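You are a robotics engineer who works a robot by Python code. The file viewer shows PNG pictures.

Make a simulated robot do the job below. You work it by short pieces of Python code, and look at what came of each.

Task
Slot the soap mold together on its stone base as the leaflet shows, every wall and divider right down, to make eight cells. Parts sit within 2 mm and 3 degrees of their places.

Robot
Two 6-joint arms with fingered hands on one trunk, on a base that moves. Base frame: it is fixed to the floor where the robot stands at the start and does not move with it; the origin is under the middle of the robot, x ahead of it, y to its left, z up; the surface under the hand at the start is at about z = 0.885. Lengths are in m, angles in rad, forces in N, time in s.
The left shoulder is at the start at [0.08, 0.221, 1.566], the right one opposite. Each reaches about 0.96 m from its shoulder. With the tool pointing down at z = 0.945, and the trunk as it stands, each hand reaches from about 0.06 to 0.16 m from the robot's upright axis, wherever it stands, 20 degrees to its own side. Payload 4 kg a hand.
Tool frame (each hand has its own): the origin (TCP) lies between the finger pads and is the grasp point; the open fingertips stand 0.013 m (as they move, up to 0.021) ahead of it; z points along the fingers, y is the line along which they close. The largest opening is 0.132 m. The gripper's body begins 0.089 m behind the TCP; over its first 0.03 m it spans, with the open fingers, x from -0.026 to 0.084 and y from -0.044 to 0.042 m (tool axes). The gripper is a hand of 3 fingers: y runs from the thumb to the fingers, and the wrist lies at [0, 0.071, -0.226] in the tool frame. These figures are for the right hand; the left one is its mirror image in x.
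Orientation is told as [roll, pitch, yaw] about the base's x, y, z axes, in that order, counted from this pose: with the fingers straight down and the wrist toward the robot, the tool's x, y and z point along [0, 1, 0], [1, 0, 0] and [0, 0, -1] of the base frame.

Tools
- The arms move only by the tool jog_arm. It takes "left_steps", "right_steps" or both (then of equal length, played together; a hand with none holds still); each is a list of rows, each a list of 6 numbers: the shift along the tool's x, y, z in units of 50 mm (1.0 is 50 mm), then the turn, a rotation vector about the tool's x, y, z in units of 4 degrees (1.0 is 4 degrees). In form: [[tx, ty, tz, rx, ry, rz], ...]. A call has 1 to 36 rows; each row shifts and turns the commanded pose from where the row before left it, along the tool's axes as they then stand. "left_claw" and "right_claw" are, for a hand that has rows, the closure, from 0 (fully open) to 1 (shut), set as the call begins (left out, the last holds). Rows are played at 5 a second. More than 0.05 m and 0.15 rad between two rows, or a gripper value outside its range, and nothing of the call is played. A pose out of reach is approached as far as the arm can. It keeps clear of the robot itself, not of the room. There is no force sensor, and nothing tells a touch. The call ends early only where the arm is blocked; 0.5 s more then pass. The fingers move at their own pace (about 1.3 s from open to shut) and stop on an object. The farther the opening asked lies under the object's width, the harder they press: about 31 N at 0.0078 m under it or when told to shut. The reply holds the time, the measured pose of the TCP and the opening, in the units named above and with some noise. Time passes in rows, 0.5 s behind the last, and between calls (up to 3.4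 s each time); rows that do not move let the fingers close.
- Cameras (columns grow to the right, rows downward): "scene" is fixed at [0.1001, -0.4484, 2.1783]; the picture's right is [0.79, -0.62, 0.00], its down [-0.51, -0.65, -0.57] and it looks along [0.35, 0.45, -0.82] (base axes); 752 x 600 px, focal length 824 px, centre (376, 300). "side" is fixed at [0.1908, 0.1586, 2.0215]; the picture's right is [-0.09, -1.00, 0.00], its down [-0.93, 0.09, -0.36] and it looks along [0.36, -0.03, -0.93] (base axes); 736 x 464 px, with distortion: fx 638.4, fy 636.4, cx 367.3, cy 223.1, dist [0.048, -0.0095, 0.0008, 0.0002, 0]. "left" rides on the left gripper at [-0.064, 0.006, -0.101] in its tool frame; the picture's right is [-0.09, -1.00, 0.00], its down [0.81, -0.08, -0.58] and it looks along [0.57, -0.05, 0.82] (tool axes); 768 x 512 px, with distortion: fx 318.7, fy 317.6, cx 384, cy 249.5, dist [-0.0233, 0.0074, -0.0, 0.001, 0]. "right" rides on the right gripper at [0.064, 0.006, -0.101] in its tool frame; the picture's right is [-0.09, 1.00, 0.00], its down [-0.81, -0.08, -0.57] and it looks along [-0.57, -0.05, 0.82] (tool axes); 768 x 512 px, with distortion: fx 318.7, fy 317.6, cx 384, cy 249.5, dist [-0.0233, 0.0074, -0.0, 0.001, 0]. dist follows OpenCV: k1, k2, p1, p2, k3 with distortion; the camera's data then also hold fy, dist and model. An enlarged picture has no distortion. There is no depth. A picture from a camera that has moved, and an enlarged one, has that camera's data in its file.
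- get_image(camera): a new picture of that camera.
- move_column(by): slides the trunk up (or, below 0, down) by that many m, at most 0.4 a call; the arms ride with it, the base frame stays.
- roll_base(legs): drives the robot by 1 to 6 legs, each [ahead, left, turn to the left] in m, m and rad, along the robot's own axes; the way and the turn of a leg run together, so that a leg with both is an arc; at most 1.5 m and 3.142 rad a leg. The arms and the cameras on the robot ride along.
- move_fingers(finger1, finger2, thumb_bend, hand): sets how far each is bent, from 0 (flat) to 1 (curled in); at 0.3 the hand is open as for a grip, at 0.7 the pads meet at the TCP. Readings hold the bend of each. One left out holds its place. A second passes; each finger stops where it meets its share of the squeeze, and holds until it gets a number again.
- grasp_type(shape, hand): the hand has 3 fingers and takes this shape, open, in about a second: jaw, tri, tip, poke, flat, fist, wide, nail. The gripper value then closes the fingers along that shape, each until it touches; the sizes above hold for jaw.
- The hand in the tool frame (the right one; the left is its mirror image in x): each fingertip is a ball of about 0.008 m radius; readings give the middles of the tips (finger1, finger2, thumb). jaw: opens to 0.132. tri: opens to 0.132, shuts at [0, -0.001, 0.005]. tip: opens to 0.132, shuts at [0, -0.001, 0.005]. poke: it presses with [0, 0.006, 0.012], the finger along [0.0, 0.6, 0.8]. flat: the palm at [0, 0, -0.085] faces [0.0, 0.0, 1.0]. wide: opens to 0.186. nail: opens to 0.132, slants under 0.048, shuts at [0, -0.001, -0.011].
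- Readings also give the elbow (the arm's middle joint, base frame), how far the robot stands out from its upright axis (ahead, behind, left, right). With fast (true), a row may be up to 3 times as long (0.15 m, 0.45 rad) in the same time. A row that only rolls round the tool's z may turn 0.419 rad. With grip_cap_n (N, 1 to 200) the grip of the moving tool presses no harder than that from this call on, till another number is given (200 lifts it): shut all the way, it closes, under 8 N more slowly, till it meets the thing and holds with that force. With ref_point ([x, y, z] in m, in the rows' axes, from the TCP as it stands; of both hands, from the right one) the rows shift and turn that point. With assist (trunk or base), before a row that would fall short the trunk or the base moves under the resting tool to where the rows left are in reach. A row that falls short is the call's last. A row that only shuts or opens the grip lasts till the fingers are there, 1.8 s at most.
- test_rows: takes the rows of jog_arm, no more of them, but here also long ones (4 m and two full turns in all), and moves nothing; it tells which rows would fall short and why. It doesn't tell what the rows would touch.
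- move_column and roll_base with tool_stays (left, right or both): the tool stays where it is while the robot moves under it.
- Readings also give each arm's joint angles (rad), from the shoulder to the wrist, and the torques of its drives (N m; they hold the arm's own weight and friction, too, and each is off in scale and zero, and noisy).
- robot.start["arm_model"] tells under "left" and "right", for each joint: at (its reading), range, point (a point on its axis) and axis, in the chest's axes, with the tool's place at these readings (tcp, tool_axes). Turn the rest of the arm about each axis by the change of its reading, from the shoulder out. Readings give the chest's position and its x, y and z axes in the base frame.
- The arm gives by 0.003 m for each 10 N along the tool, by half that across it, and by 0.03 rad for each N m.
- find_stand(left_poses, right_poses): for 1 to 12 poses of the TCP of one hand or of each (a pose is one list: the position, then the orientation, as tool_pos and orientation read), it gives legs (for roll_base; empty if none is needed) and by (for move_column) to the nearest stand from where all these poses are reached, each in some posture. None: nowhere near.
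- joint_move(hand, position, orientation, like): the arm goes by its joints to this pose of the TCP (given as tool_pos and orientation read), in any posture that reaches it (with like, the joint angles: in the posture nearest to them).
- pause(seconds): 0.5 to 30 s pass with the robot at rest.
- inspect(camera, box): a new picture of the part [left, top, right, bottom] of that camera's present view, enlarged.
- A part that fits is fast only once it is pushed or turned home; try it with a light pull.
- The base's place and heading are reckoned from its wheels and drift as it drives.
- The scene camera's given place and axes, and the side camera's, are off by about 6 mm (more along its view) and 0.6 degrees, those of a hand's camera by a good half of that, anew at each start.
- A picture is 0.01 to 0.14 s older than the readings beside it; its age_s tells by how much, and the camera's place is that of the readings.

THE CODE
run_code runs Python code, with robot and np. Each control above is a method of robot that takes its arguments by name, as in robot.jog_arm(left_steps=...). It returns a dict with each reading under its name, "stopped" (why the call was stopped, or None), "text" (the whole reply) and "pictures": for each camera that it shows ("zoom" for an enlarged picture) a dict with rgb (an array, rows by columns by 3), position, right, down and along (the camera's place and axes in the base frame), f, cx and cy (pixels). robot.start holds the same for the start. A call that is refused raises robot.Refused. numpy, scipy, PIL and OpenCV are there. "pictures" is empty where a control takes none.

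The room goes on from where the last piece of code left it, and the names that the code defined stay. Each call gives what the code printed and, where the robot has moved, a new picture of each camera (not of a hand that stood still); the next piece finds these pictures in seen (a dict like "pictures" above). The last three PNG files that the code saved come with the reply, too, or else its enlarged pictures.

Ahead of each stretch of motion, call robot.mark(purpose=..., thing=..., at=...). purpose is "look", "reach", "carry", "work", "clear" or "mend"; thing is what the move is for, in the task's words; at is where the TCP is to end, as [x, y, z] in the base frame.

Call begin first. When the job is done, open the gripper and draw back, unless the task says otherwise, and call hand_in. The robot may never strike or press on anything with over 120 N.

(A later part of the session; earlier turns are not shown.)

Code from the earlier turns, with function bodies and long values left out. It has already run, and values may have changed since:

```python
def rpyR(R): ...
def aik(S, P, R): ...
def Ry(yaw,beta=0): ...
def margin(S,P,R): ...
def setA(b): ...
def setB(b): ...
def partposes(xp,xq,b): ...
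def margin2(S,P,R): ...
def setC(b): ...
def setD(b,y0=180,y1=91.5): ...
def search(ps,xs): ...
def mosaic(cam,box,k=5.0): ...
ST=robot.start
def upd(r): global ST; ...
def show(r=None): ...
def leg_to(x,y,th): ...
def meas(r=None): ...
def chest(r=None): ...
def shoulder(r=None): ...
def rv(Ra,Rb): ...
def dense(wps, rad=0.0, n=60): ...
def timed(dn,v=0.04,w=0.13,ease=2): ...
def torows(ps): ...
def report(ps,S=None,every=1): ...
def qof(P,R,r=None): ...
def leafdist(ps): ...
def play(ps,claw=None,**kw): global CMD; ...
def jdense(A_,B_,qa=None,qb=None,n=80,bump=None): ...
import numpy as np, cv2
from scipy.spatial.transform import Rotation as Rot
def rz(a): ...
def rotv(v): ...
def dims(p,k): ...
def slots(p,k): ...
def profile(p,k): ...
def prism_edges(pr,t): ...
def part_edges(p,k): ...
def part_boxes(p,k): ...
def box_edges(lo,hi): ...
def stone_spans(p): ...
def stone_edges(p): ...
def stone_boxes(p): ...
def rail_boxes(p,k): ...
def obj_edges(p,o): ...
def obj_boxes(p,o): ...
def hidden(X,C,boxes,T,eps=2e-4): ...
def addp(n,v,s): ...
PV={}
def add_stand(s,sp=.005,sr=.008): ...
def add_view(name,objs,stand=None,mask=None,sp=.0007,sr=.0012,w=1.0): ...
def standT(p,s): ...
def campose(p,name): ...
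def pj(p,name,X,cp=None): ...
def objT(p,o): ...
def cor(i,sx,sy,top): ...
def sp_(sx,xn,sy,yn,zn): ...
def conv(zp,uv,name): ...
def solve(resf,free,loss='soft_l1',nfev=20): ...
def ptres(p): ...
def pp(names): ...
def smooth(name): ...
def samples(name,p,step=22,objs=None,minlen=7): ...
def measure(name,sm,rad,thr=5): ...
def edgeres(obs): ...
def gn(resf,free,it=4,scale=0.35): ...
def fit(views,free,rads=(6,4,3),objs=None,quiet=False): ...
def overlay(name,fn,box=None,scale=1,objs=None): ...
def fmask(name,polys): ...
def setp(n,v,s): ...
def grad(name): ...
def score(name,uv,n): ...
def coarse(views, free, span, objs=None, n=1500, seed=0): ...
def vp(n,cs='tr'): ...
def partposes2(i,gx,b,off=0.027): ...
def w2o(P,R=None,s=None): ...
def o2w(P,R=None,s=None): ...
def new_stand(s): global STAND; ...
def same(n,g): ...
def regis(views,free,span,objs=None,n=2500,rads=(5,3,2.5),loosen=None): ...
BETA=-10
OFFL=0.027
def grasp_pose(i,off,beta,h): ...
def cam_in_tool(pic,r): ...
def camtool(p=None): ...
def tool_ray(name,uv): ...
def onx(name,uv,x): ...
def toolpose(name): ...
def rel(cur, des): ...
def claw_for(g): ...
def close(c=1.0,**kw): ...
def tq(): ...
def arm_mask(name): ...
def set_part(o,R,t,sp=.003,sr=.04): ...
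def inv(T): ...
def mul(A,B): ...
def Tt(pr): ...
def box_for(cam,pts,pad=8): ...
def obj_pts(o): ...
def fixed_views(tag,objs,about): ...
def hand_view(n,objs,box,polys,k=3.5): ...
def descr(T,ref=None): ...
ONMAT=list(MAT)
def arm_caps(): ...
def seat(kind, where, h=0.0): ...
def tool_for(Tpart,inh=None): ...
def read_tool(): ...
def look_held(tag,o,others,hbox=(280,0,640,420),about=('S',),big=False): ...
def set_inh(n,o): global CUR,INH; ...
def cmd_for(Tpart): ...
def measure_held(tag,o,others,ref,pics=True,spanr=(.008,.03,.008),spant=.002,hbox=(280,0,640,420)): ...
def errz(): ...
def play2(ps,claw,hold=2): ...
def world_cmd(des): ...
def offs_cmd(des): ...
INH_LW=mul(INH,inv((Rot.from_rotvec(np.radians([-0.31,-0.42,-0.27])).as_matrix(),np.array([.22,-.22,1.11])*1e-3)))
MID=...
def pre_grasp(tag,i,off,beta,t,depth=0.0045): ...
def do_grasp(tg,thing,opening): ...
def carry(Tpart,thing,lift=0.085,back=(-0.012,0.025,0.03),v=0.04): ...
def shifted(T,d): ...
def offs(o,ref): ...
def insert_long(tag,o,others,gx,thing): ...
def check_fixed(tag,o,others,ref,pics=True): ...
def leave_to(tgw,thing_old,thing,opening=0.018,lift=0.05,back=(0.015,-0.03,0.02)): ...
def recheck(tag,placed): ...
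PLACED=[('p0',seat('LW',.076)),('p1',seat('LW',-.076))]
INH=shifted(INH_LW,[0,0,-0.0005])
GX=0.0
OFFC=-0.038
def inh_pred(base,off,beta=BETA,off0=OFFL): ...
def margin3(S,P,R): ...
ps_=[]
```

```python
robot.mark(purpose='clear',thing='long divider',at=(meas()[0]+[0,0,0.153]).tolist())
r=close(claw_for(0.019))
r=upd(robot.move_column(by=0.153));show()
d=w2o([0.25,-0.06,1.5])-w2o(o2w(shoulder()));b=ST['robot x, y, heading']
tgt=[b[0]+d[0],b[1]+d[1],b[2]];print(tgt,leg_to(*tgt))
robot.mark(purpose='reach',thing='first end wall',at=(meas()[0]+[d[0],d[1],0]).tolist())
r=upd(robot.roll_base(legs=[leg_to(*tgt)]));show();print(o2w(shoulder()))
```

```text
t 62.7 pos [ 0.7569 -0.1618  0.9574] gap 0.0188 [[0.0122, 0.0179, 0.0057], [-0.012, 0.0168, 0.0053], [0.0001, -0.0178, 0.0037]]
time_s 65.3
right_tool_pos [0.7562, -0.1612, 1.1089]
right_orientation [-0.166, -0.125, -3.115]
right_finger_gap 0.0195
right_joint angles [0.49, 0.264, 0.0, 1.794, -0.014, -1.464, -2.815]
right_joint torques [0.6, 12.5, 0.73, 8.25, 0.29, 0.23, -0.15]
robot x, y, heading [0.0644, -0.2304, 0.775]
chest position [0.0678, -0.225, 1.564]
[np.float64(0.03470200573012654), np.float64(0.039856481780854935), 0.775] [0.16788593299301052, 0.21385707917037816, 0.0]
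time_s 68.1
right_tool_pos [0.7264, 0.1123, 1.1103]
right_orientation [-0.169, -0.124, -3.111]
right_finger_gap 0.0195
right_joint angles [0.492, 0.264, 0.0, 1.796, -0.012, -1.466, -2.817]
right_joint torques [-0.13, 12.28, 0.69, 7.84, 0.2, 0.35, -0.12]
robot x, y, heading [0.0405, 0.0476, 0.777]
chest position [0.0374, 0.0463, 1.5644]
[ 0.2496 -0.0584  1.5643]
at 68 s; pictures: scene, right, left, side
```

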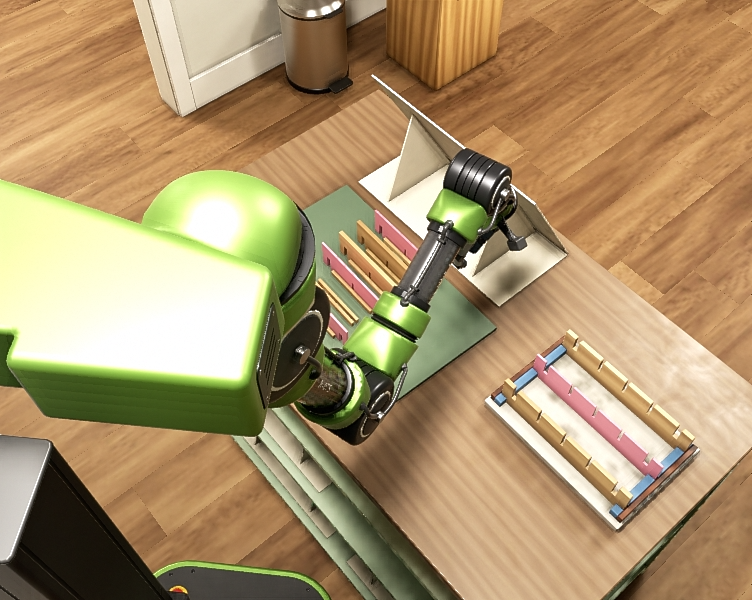

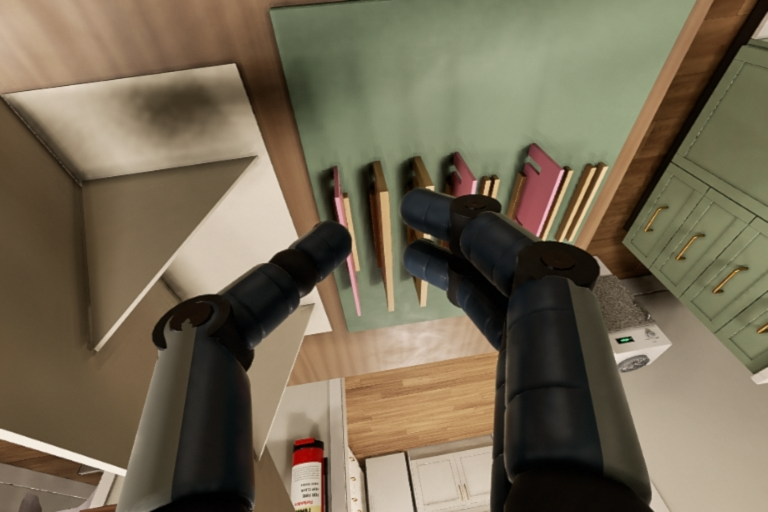

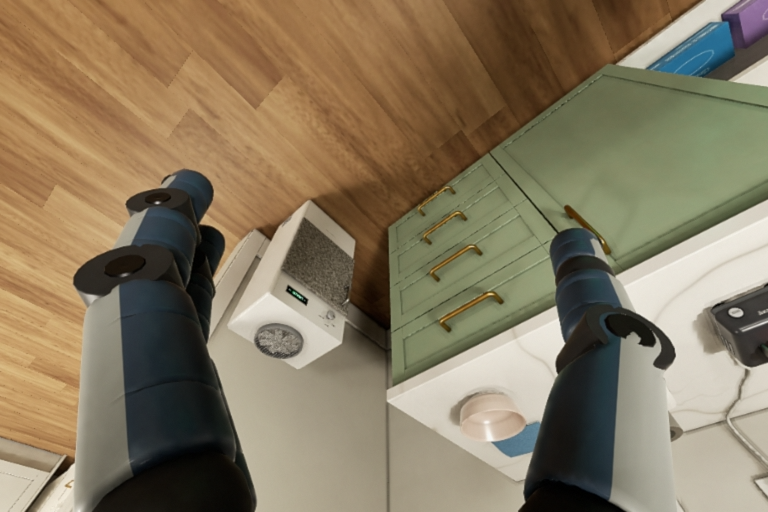

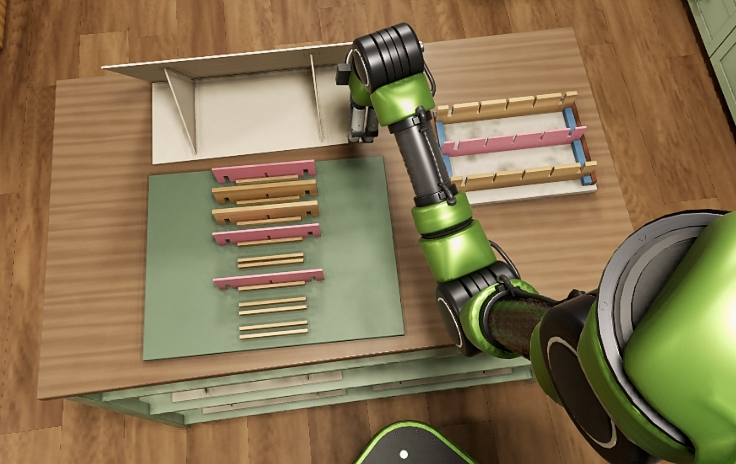

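```python
set_part('p3',*shifted(seat('LD',0),[0,.0004,-.0005]),sp=.001,sr=.02)
PLACED.append(('p3',seat('LD',0)))
fv=recheck('19',PLACED)
new_stand(3)
n=hand_view('r20',ONMAT,[310,130,590,330],MID,k=5)
coarse([n],['st3x','st3y','st3a'],[.012,.012,.012],n=6000)
coarse([n],['st3x','st3y','st3a']+vp(n,'r')[:2]+[n+'t2'],[.003,.003,.01,.003,.003,.002],n=5000)
fit([n],['st3x','st3y','st3a']+vp(n),rads=(6,4,3))
pp(['st2x','st2y','st2a','st3x','st3y','st3a']+vp(n))
overlay(n,'a.png');overlay(fv[0],'b.png')
```

```text
p0 t mm [-0.15 -0.36 -0.44] rot deg [ 0.01 -0.24 -0.  ]
p1 t mm [ 0.1  -0.03 -0.45] rot deg [ 0.   -0.21 -0.01]
p3 t mm [-0.03  0.36 -0.35] rot deg [-0.02 -0.23 -0.01]
coarse [ 0.2 -2.  -0.6] score 2.68 -> 3.43 397
coarse [-0.4  0.3 -2.  -0.9  0.2  0.1] score 3.44 -> 3.45 394
r20 261 med 0.44 | 
{'st2x': 1.05, 'st2y': 8.85, 'st2a': 16.84, 'st3x': 0.55, 'st3y': 6.89, 'st3a': 13.76, 'r20t0': -0.0, 'r20t1': -0.01, 'r20t2': -0.03, 'r20r0': -0.22, 'r20r1': -0.04, 'r20r2': -0.04}
at 68 s; pictures: a.png, b.png
```

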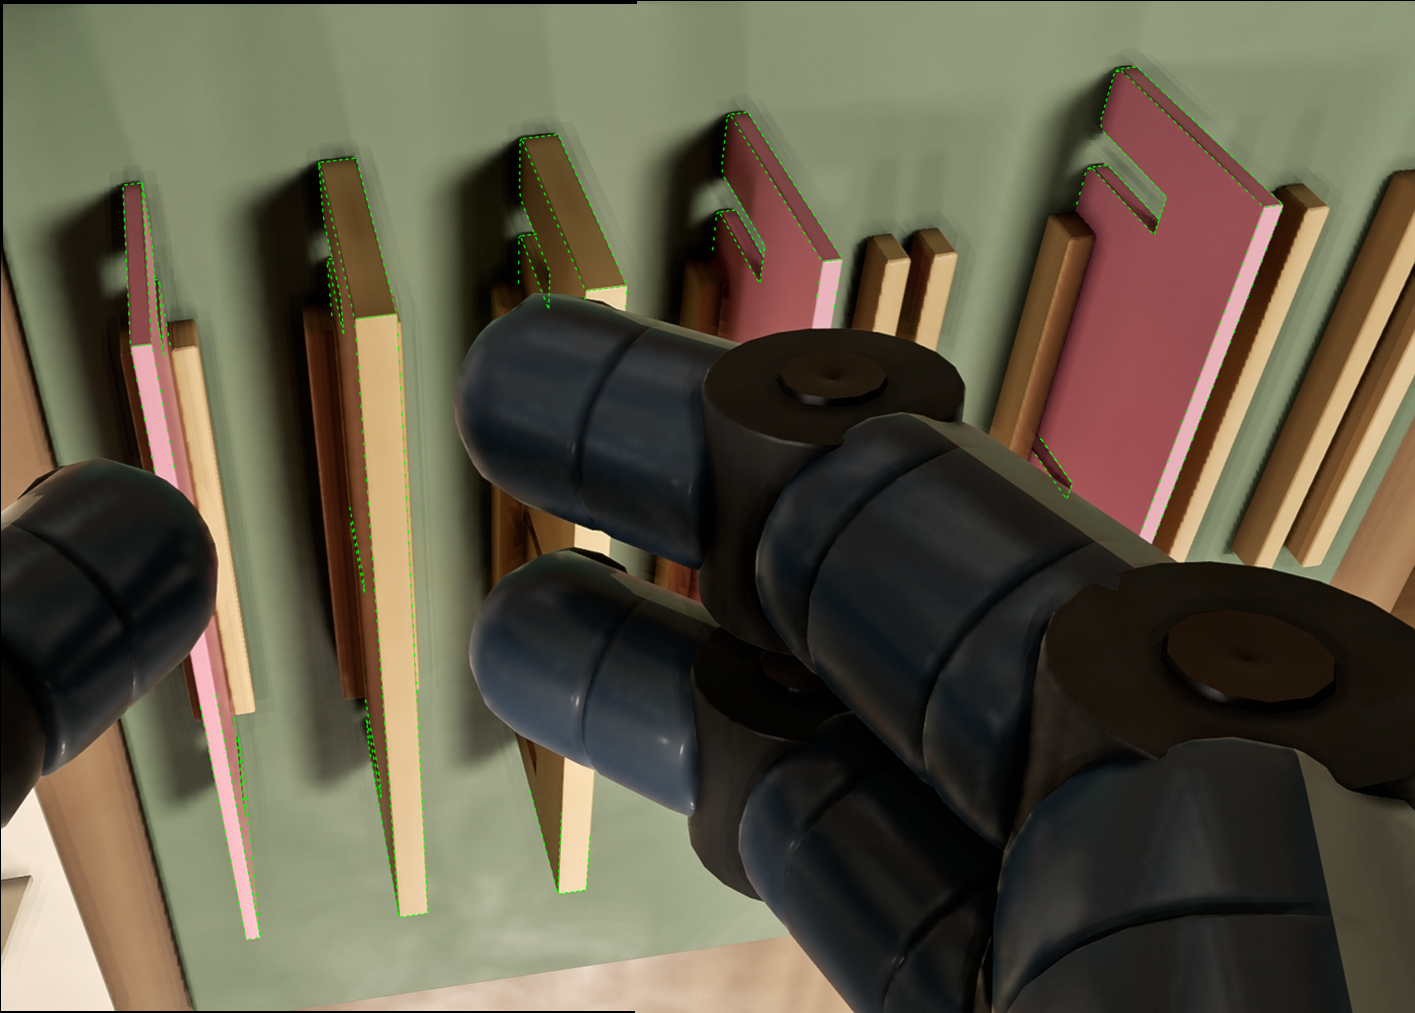

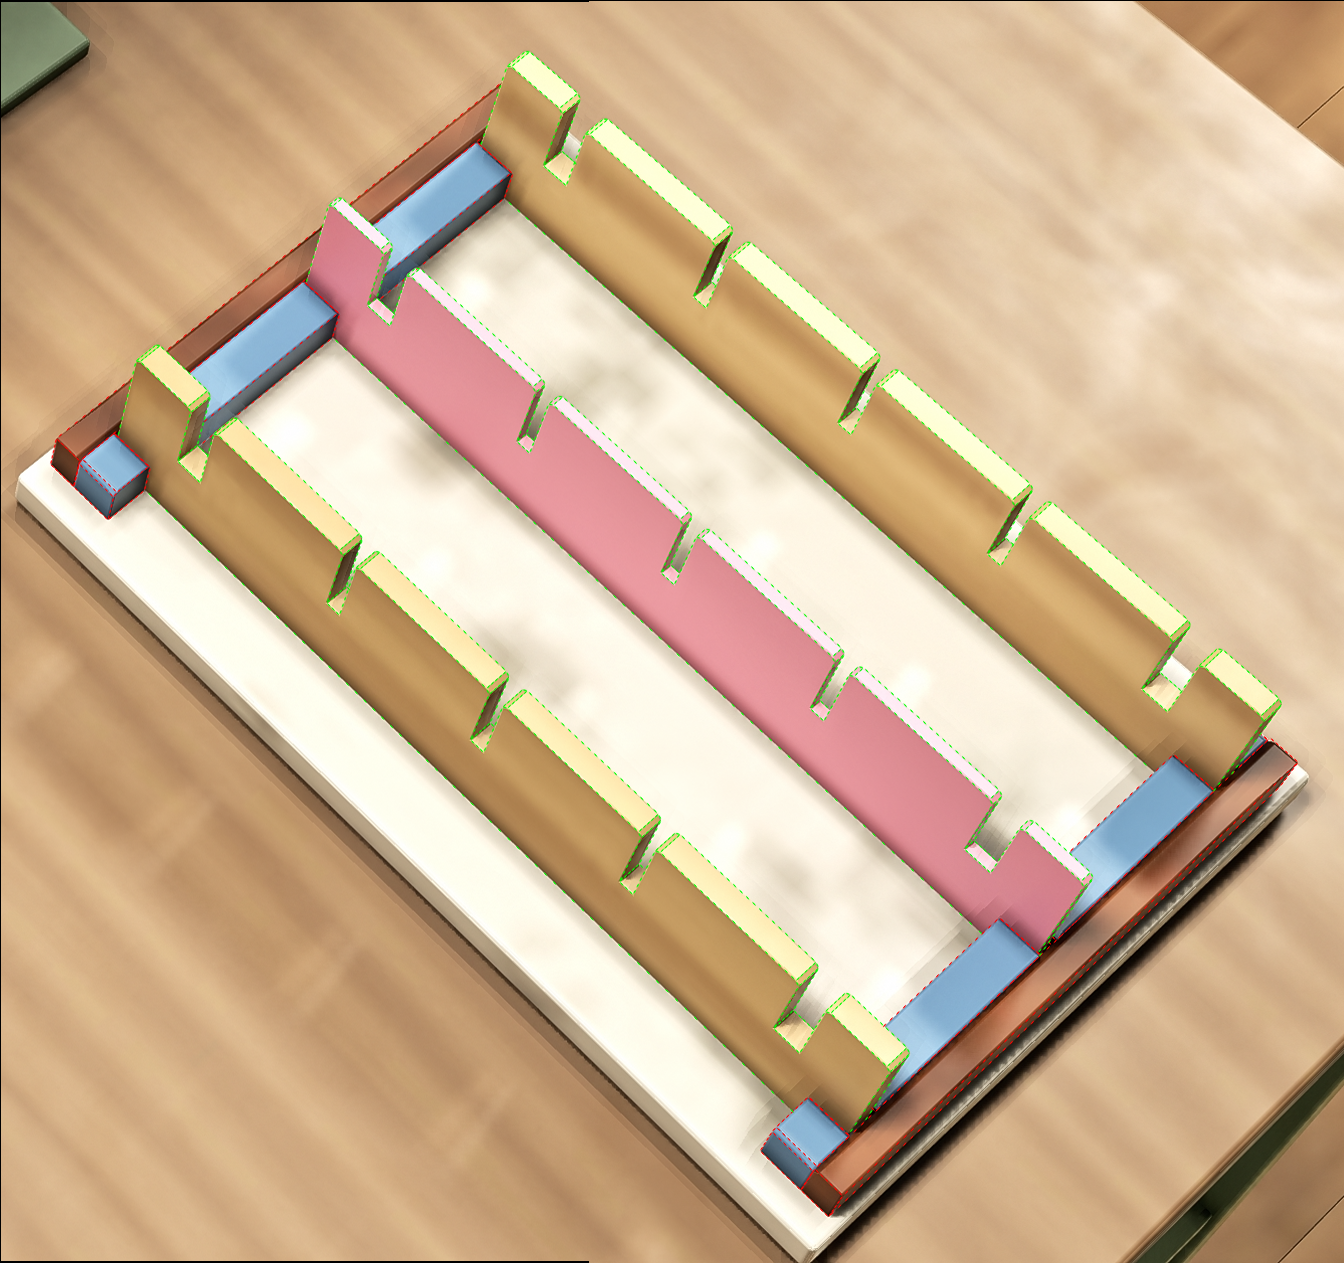

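```python
def frame2():
    S_=objT(PV,'S');ts=[];rs=[]
    for o,ref in PLACED[:3]:
        R,t=mul(inv(ref),objT(PV,o));ts.append(t);rs.append(Rot.from_matrix(R).as_rotvec())
    return mul(S_,(rotv(np.mean(rs,0)),np.mean(ts,0)))
S2=frame2();print(descr(S2,objT(PV,'S')))
def seatc(y,h=0.0): return mul(S2,(rz(-np.pi/2),np.array([0,y,h])))
CMD=meas()
tg=w2o(*grasp_pose(5,OFFC,BETA,0.085))
ps=timed(dense([CMD,(tg[0]+[0.004,-0.012,0.03],tg[1]),tg],rad=0.03),v=0.035,ease=2);report(ps,every=2)
robot.mark(purpose='reach',thing='first end wall',at=tg[0].tolist())
r=play(ps)
n,tg=pre_grasp('21',5,OFFC,BETA,.008,depth=0.0045)
overlay(n,'a.png',scale=.7)
```

```text
t mm [-0.02 -0.01 -0.41] rot deg [-0.   -0.22 -0.01]
0 [0.726 0.112 1.11 ] az 0.30 q4 1.78 q5 -0.02 q6 -1.46 q7 -2.81 D 0.510 E [ 0.38 -0.02  1.21]
2 [0.715 0.137 1.09 ] az 0.36 q4 1.77 q5 -0.07 q6 -1.39 q7 -2.74 D 0.512 E [ 0.36 -0.02  1.21]
4 [0.692 0.187 1.049] az 0.50 q4 1.72 q5 -0.18 q6 -1.25 q7 -2.58 D 0.526 E [ 0.34 -0.01  1.2 ]
6 [0.67  0.236 1.007] az 0.63 q4 1.62 q5 -0.31 q6 -1.13 q7 -2.39 D 0.551 E [ 0.32 -0.01  1.2 ]
8 [0.664 0.252 0.977] az 0.67 q4 1.52 q5 -0.36 q6 -1.05 q7 -2.32 D 0.573 E [ 0.32 -0.    1.2 ]
t 70.2 pos [0.6647 0.2516 0.9751] err mm [ 0.6  0.  -1.9] rot err deg [-0.15  0.   -0.09] gap 0.0195 chest z 1.5641
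coarse [-0.7 -0.   0.4 -2.1 -1.8 -0.9] score 2.76 -> 3.25 553
r21 370 med 0.31 | 
{'r21t0': -0.6, 'r21t1': -0.36, 'r21t2': 0.27, 'r21r0': 0.27, 'r21r1': -1.22, 'r21r2': -0.14}
to grasp t mm [ 3.64 -0.84 27.65] rot deg [ 0.02 -0.18 -0.05]
at 70 s; pictures: scene, right, side, a.png
```

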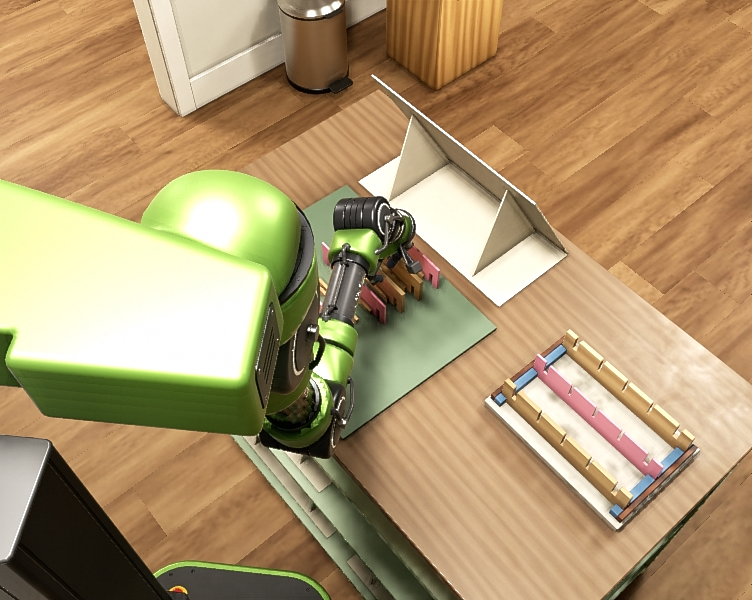

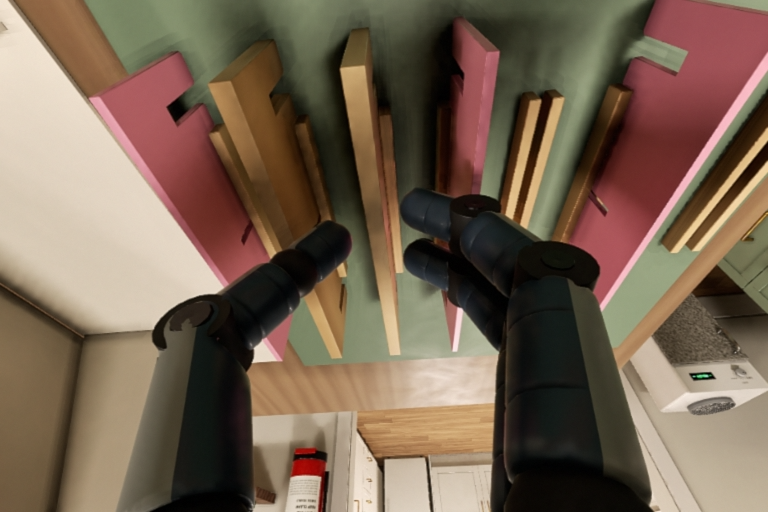

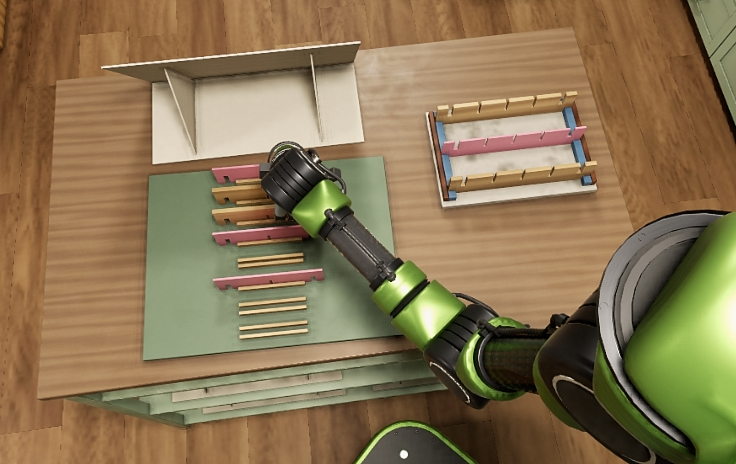

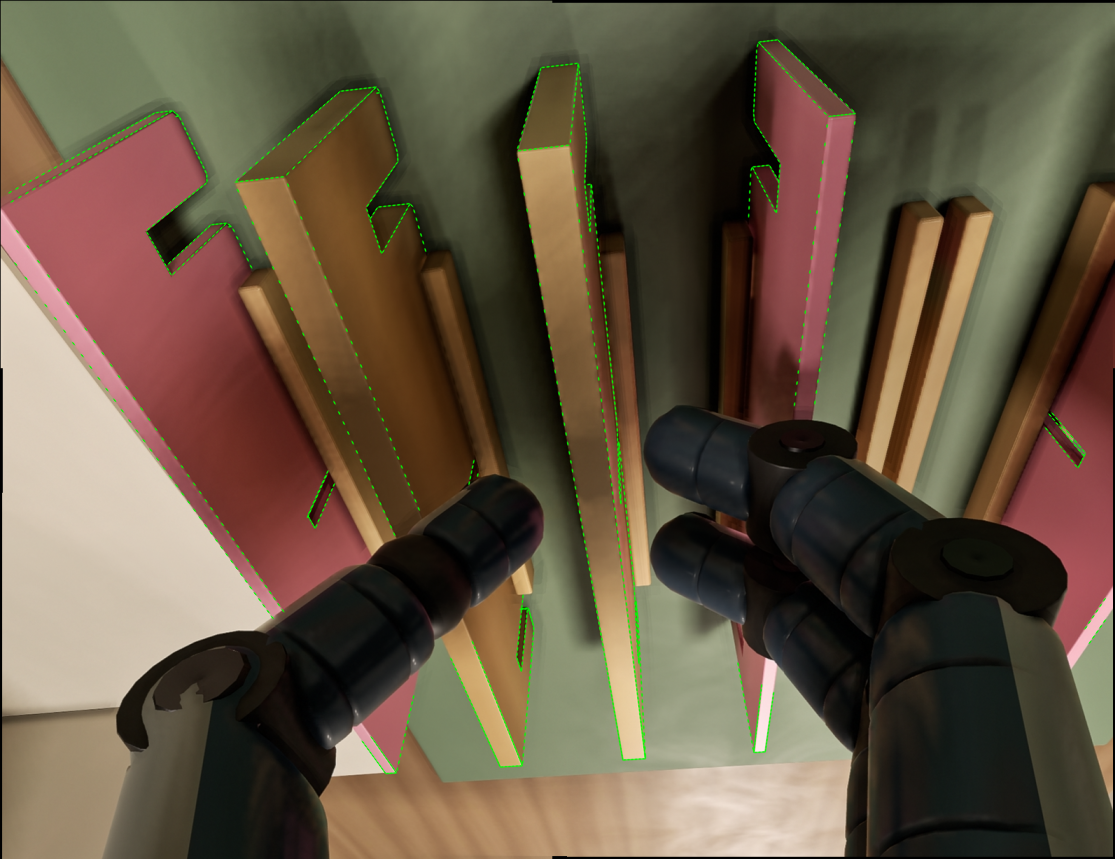

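```python
do_grasp(tg,'first end wall',0.015)
INH=inh_pred(INH_LW,OFFC);ONMAT.remove('m5');YC=-0.110
def carryc(Tpart,thing,lift=0.098,back=(-0.004,0.03,0.012),v=0.04):
    tg=w2o(*tool_for(Tpart))
    w1=(CMD[0]+[0,0,lift],CMD[1]);w2=(tg[0]+back,tg[1])
    ps=timed(dense([CMD,w1,w2,tg],rad=[0,0.035,0.025,0]),v=v,w=0.125,ease=3);report(ps,every=3)
    robot.mark(purpose='carry',thing=thing,at=tg[0].tolist())
    r=play(ps);print(r['right_fingertips'],tq(),r['right_joint angles'])
if 0.003<ST['right_finger_gap']<0.009:
    carryc(seatc(YC,0.072),'first end wall')
    ONS=['S','p0','p1','p3']
    n,fv=measure_held('22','p5',ONS,seatc(YC),spanr=(.04,.025,.02),spant=.004,hbox=(40,0,740,450))
```

```text
t 71.6 pos [0.666  0.2539 0.9477] err mm [ 1.   1.1 -1.4] rot err deg [-0.32  0.15 -0.14] gap 0.0146 chest z 1.5641
[[0.0121, 0.0147, 0.005], [-0.012, 0.0148, 0.0049], [0.0002, -0.0159, 0.0036]] [ 0.73 10.48  0.46  8.26  0.01  0.43 -0.08]
t 73.0 pos [0.6655 0.2538 0.9473] gap 0.0053 [[0.0118, 0.008, 0.0052], [-0.0111, 0.0088, 0.0048], [-0.0008, -0.0102, 0.0032]]
[ 1.01 12.03  0.98  8.61 -0.17  0.59 -0.15]
0 [0.665 0.253 0.949] az 0.67 q4 1.43 q5 -0.37 q6 -0.97 q7 -2.29 D 0.591 E [0.32 0.   1.2 ]
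3 [0.665 0.253 1.006] az 0.67 q4 1.60 q5 -0.34 q6 -1.12 q7 -2.35 D 0.555 E [0.32 0.   1.2 ]
6 [0.673 0.168 1.046] az 0.53 q4 1.81 q5 -0.37 q6 -1.30 q7 -2.30 D 0.503 E [ 0.31 -0.02  1.19]
9 [0.684 0.055 1.044] az 0.30 q4 1.89 q5 -0.41 q6 -1.36 q7 -2.20 D 0.482 E [ 0.29 -0.05  1.19]
12 [ 0.695 -0.057  1.042] az 0.06 q4 1.88 q5 -0.43 q6 -1.40 q7 -2.13 D 0.484 E [ 0.29 -0.06  1.19]
15 [ 0.706 -0.17   1.04 ] az -0.18 q4 1.79 q5 -0.47 q6 -1.45 q7 -2.05 D 0.509 E [ 0.32 -0.07  1.2 ]
18 [ 0.717 -0.273  1.035] az -0.37 q4 1.61 q5 -0.50 q6 -1.46 q7 -1.95 D 0.552 E [ 0.36 -0.1   1.21]
20 [ 0.72  -0.299  1.026] az -0.41 q4 1.54 q5 -0.49 q6 -1.41 q7 -1.97 D 0.569 E [ 0.37 -0.11  1.21]
t 77.9 pos [ 0.719  -0.2985  1.0253] err mm [-1.2  0.6 -0.7] rot err deg [-0.07 -0.02  0.01] gap 0.0053 chest z 1.5642
[[0.0118, 0.008, 0.0052], [-0.0113, 0.0075, 0.0049], [-0.0008, -0.0102, 0.0032]] [ 0.35 12.36  0.65  8.61 -0.07  0.24 -0.09] [1.201, 0.26, 0.0, 1.545, -0.48, -1.407, -1.974]
coarse [-0.9 -0.7 -0.6  0.7 -0.4  1.1] score 1.83 -> 3.56 912
r22 611 med 0.41 | 
coarse [-2.5  0.3 -4.  12.8 21.   6. ] score 1.89 -> 3.33 84
sc22 32 med 0.43 | sd22 22 med 0.23 | 
fixed only t mm [-0.23 -5.6  67.93] rot deg [-2.02  0.71  0.52]
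r22 688 med 0.36 | sc22 357 med 0.18 | sd22 509 med 0.23 | 
all        t mm [-0.29 -5.76 68.05] rot deg [-2.03  0.83  0.58] sd [0.23, 0.13, 0.35, 2.64, 2.59, 0.85]
{'r22t0': -0.88, 'r22t1': -0.67, 'r22t2': -0.59, 'r22r0': 1.1, 'r22r1': 0.22, 'r22r2': 0.47}
in-hand change t mm [-0.32 -3.79 -2.61] rot deg [-2.16  0.81  0.52]
at 78 s; pictures: scene, right, side, a.png, b.png, c.png
```

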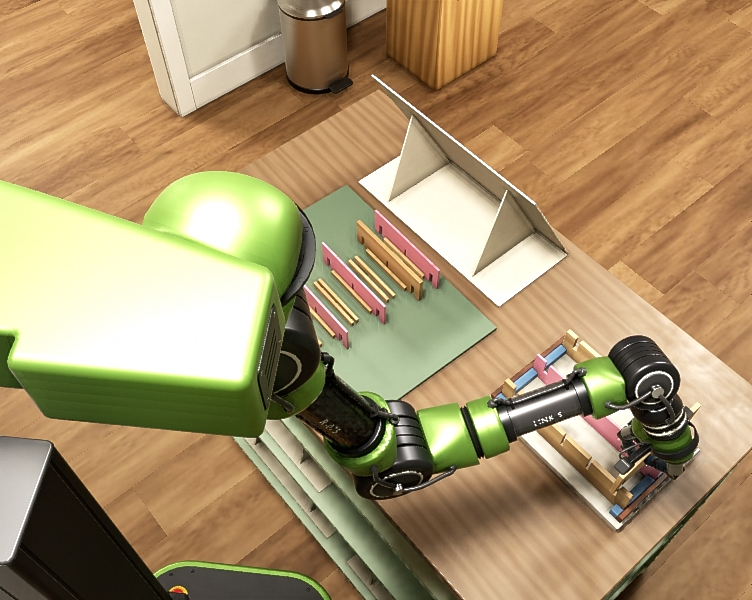

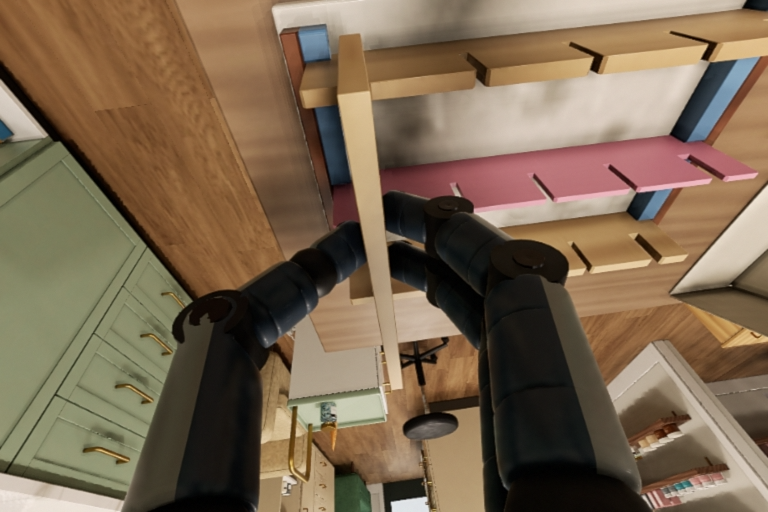

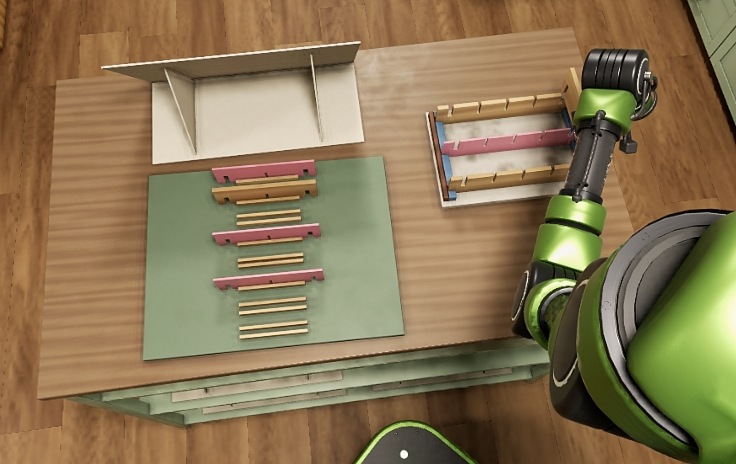

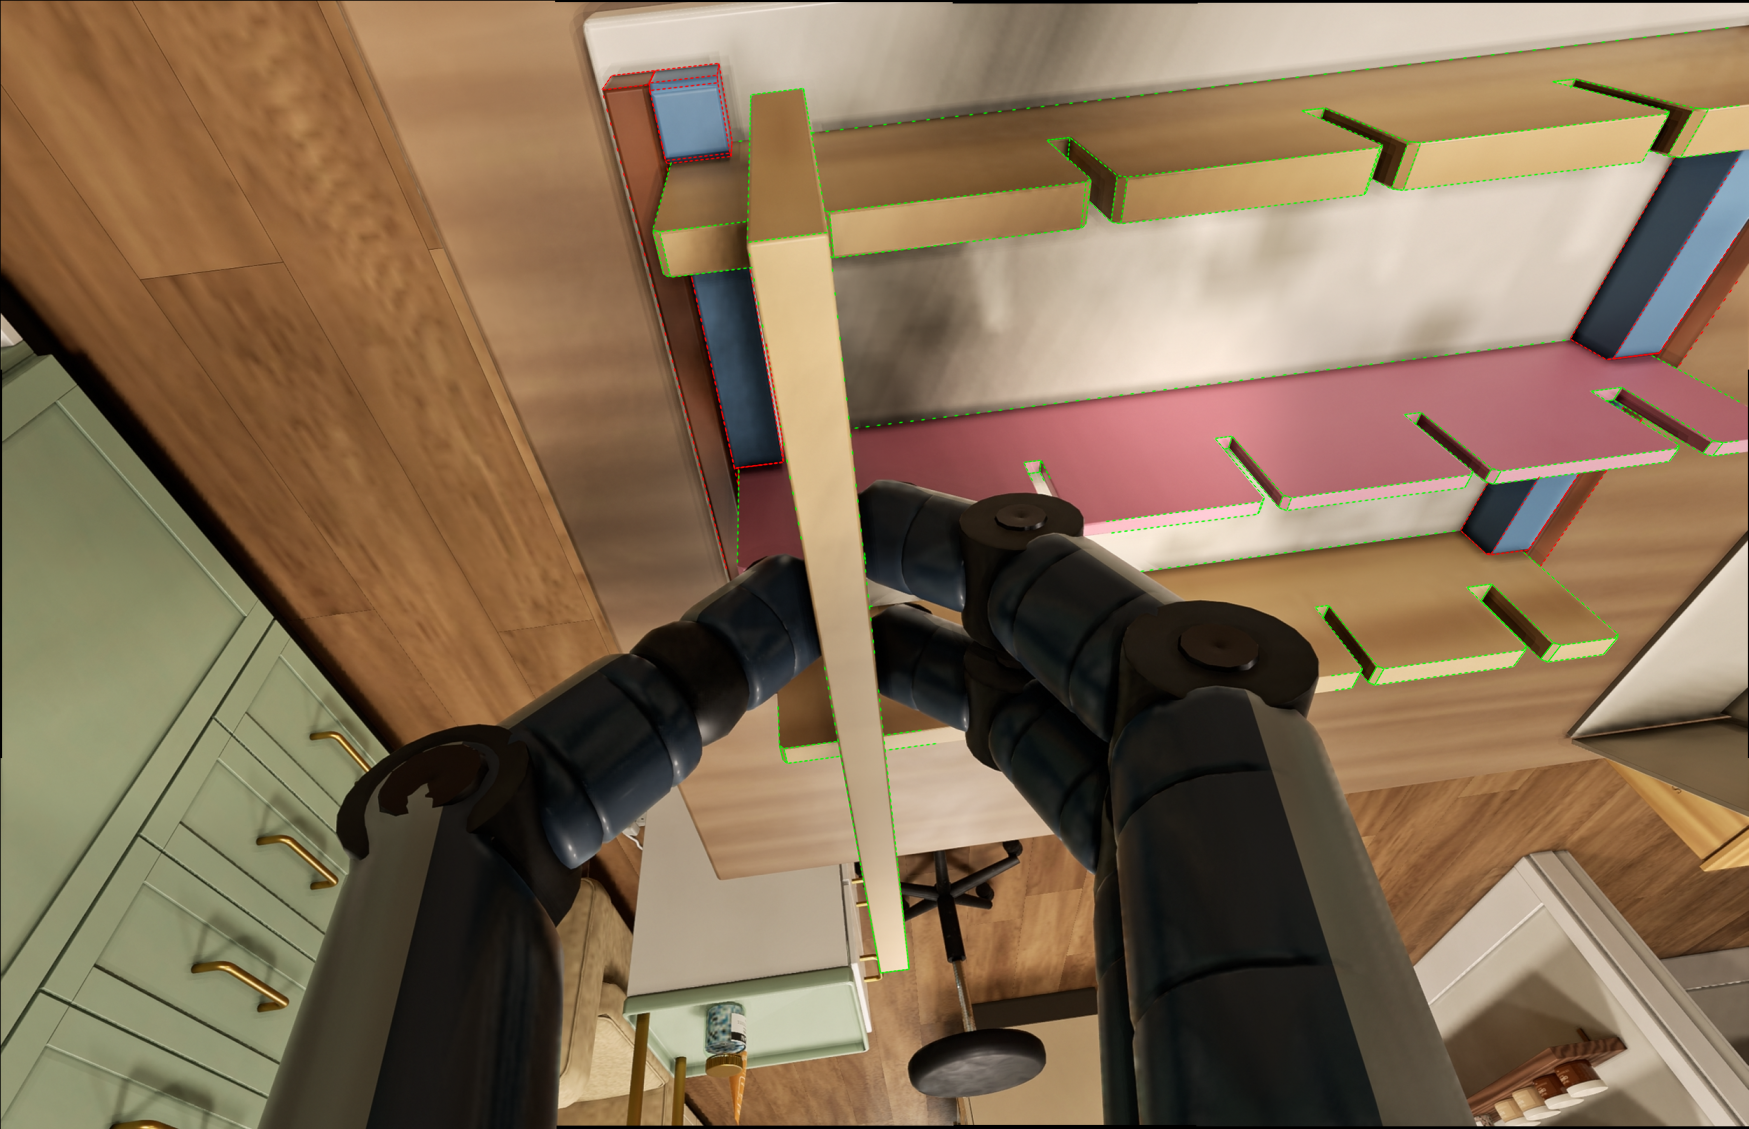

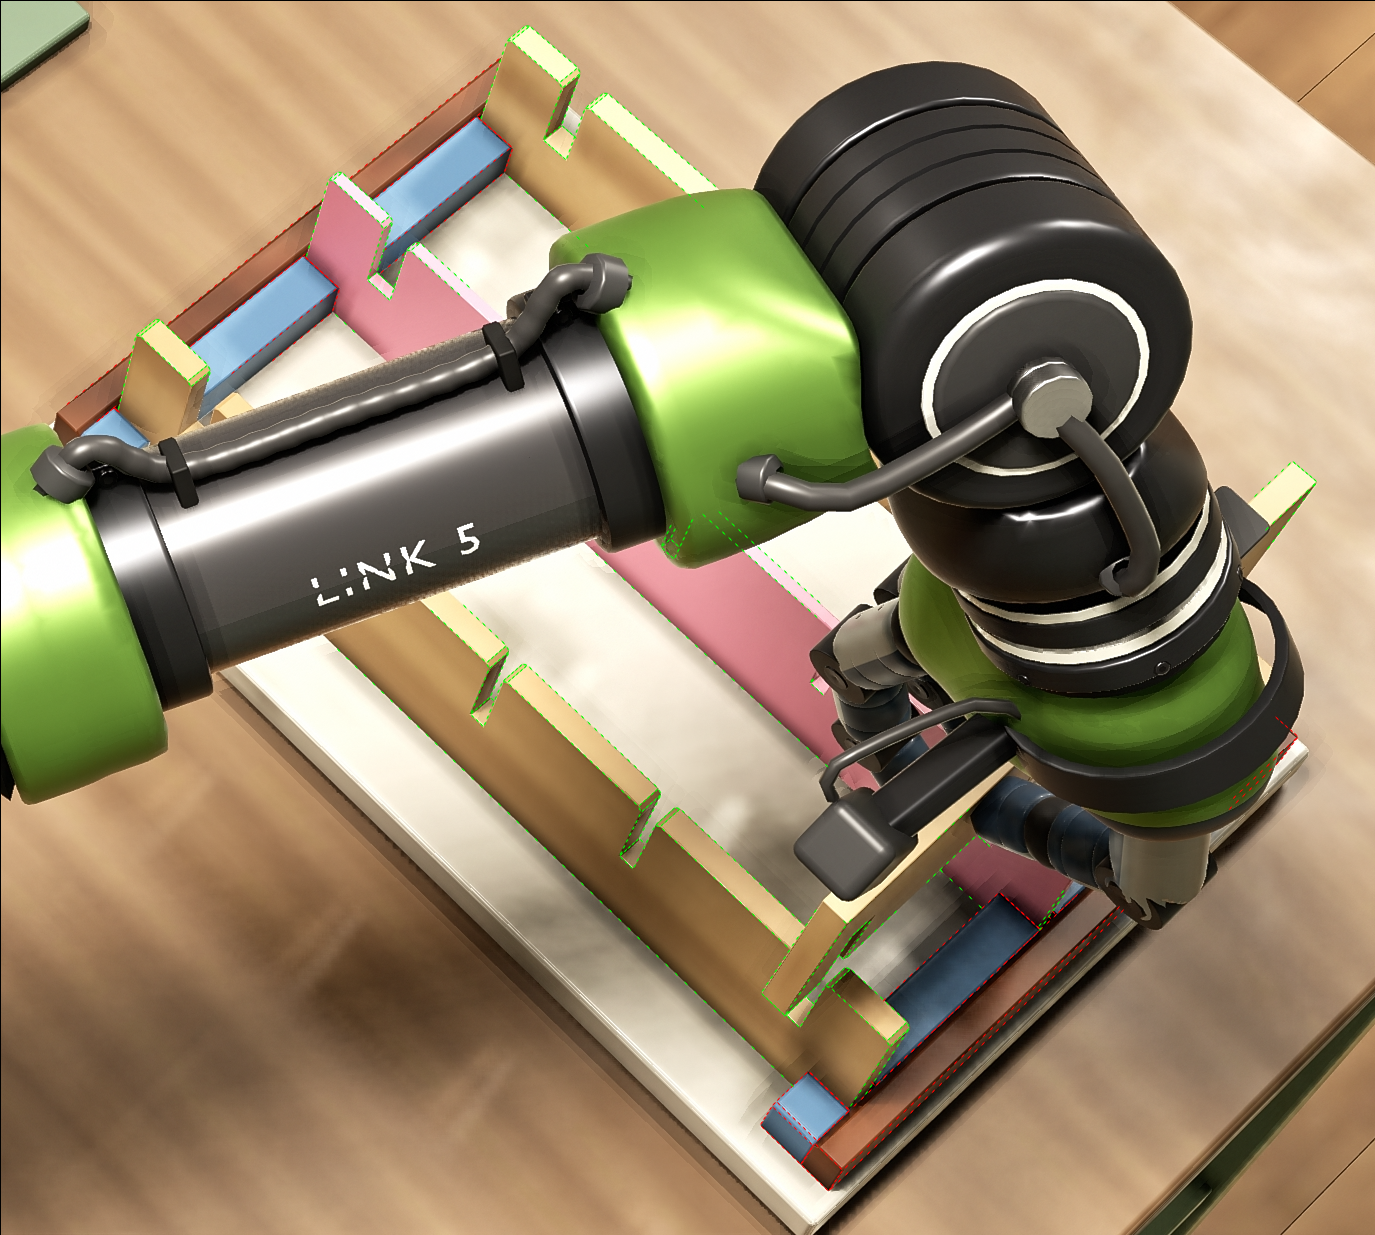

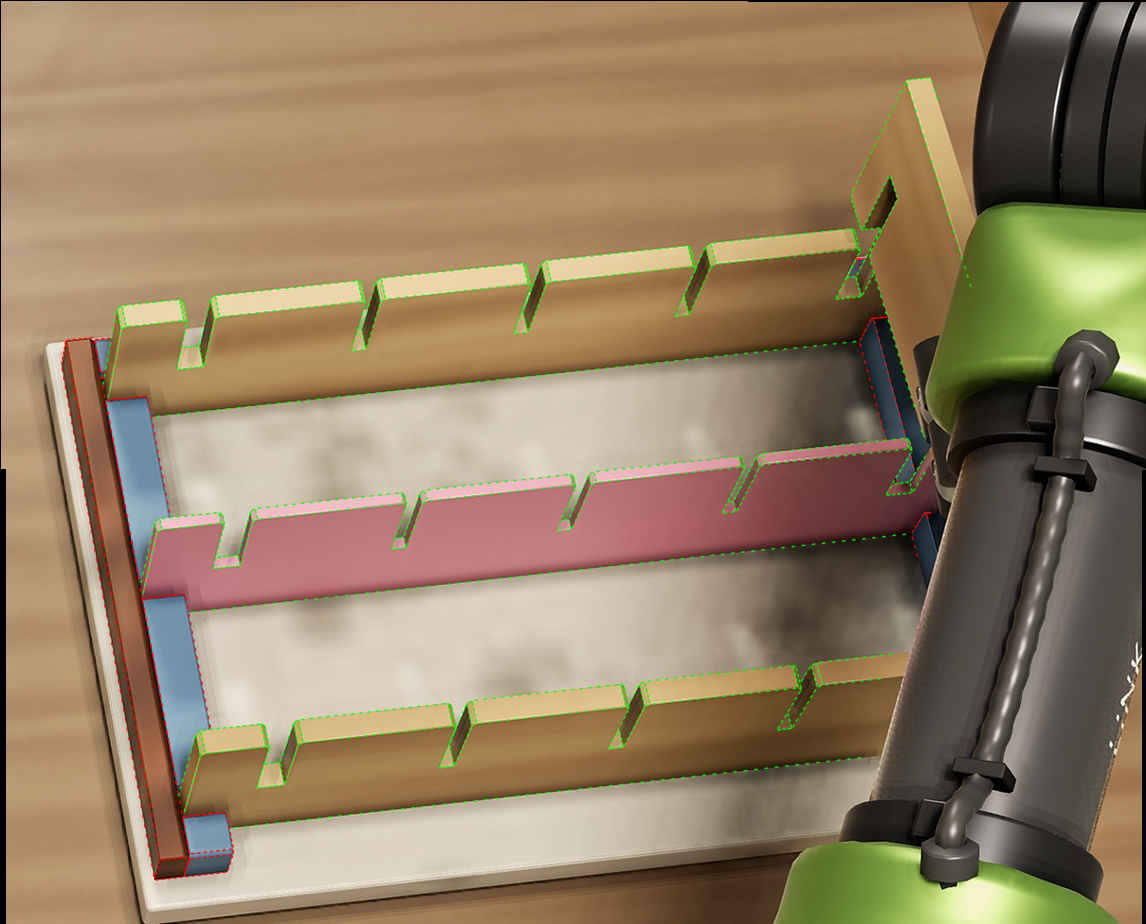

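```python
def measure_c(tag,o,others,ref,pics=True,spanr=(.006,.01,.006),spant=.0012,hbox=(40,0,740,450)):
    n,fv=look_held(tag,o,others,hbox=hbox)
    regis([n],vp(n),[.0015]*3+[.003]*3,objs=others,loosen=.002,n=1500)
    set_part(o,*mul(Tt(toolpose(n)),INH))
    coarse([n]+fv,vp(o),[spant]*3+list(spanr),objs=[o],n=6000)
    coarse([n]+fv,vp(o),[.0006]*3+[.006]*3,objs=[o],n=2000,seed=1)
    fit([n]+fv,vp(o),rads=(6,4,3),objs=[o])
    sdv=fit([n]+fv,vp(o)+vp(n),rads=(3,2.5),quiet=True)
    print('POSE',descr(objT(PV,o),ref),'sd',[round(float(sdv[k])*1e3,2) for k in vp(o)]);pp(vp(n));set_inh(n,o)
    if pics: overlay(n,'a.png',scale=.6);overlay(fv[0],'b.png',scale=.8);overlay(fv[1],'c.png')
    return n,fv
INH_CW=INH
robot.mark(purpose='carry',thing='first end wall',at=cmd_for(seatc(YC))[0].tolist())
r=play(timed(dense([CMD,cmd_for(seatc(YC,0.0635))]),v=0.003,w=0.015,ease=0))
n,fv=measure_c('23','p5',ONS,seatc(YC))
```

```text
t 78.9 pos [ 0.7231 -0.2975  1.0188] err mm [-0.9  0.6 -1.4] rot err deg [-0.02  0.35  0.22] gap 0.0053 chest z 1.5642
coarse [-1.1 -0.3 -0.   1.2 -1.5 -0.3] score 2.47 -> 3.57 882
r23 597 med 0.42 | 
coarse [-0.   0.1 -0.3  2.3  1.8  0.6] score 3.50 -> 3.58 188
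coarse [-0.   0.   0.   0.2 -0.1  0. ] score 3.58 -> 3.59 190
r23 72 med 0.29 | sc23 33 med 0.34 | sd23 17 med 0.34 | 
POSE t mm [-0.21 -1.07 63.69] rot deg [-0.39  0.03  0.16] sd [0.24, 0.13, 0.37, 2.64, 2.63, 0.83]
{'r23t0': -0.85, 'r23t1': -0.45, 'r23t2': 0.12, 'r23r0': 2.11, 'r23r1': 0.6, 'r23r2': -0.43}
in-hand change t mm [-0.01 -0.05 -0.05] rot deg [-0.05  0.04  0.06]
at 79 s; pictures: scene, right, side, a.png, b.png, c.png
```

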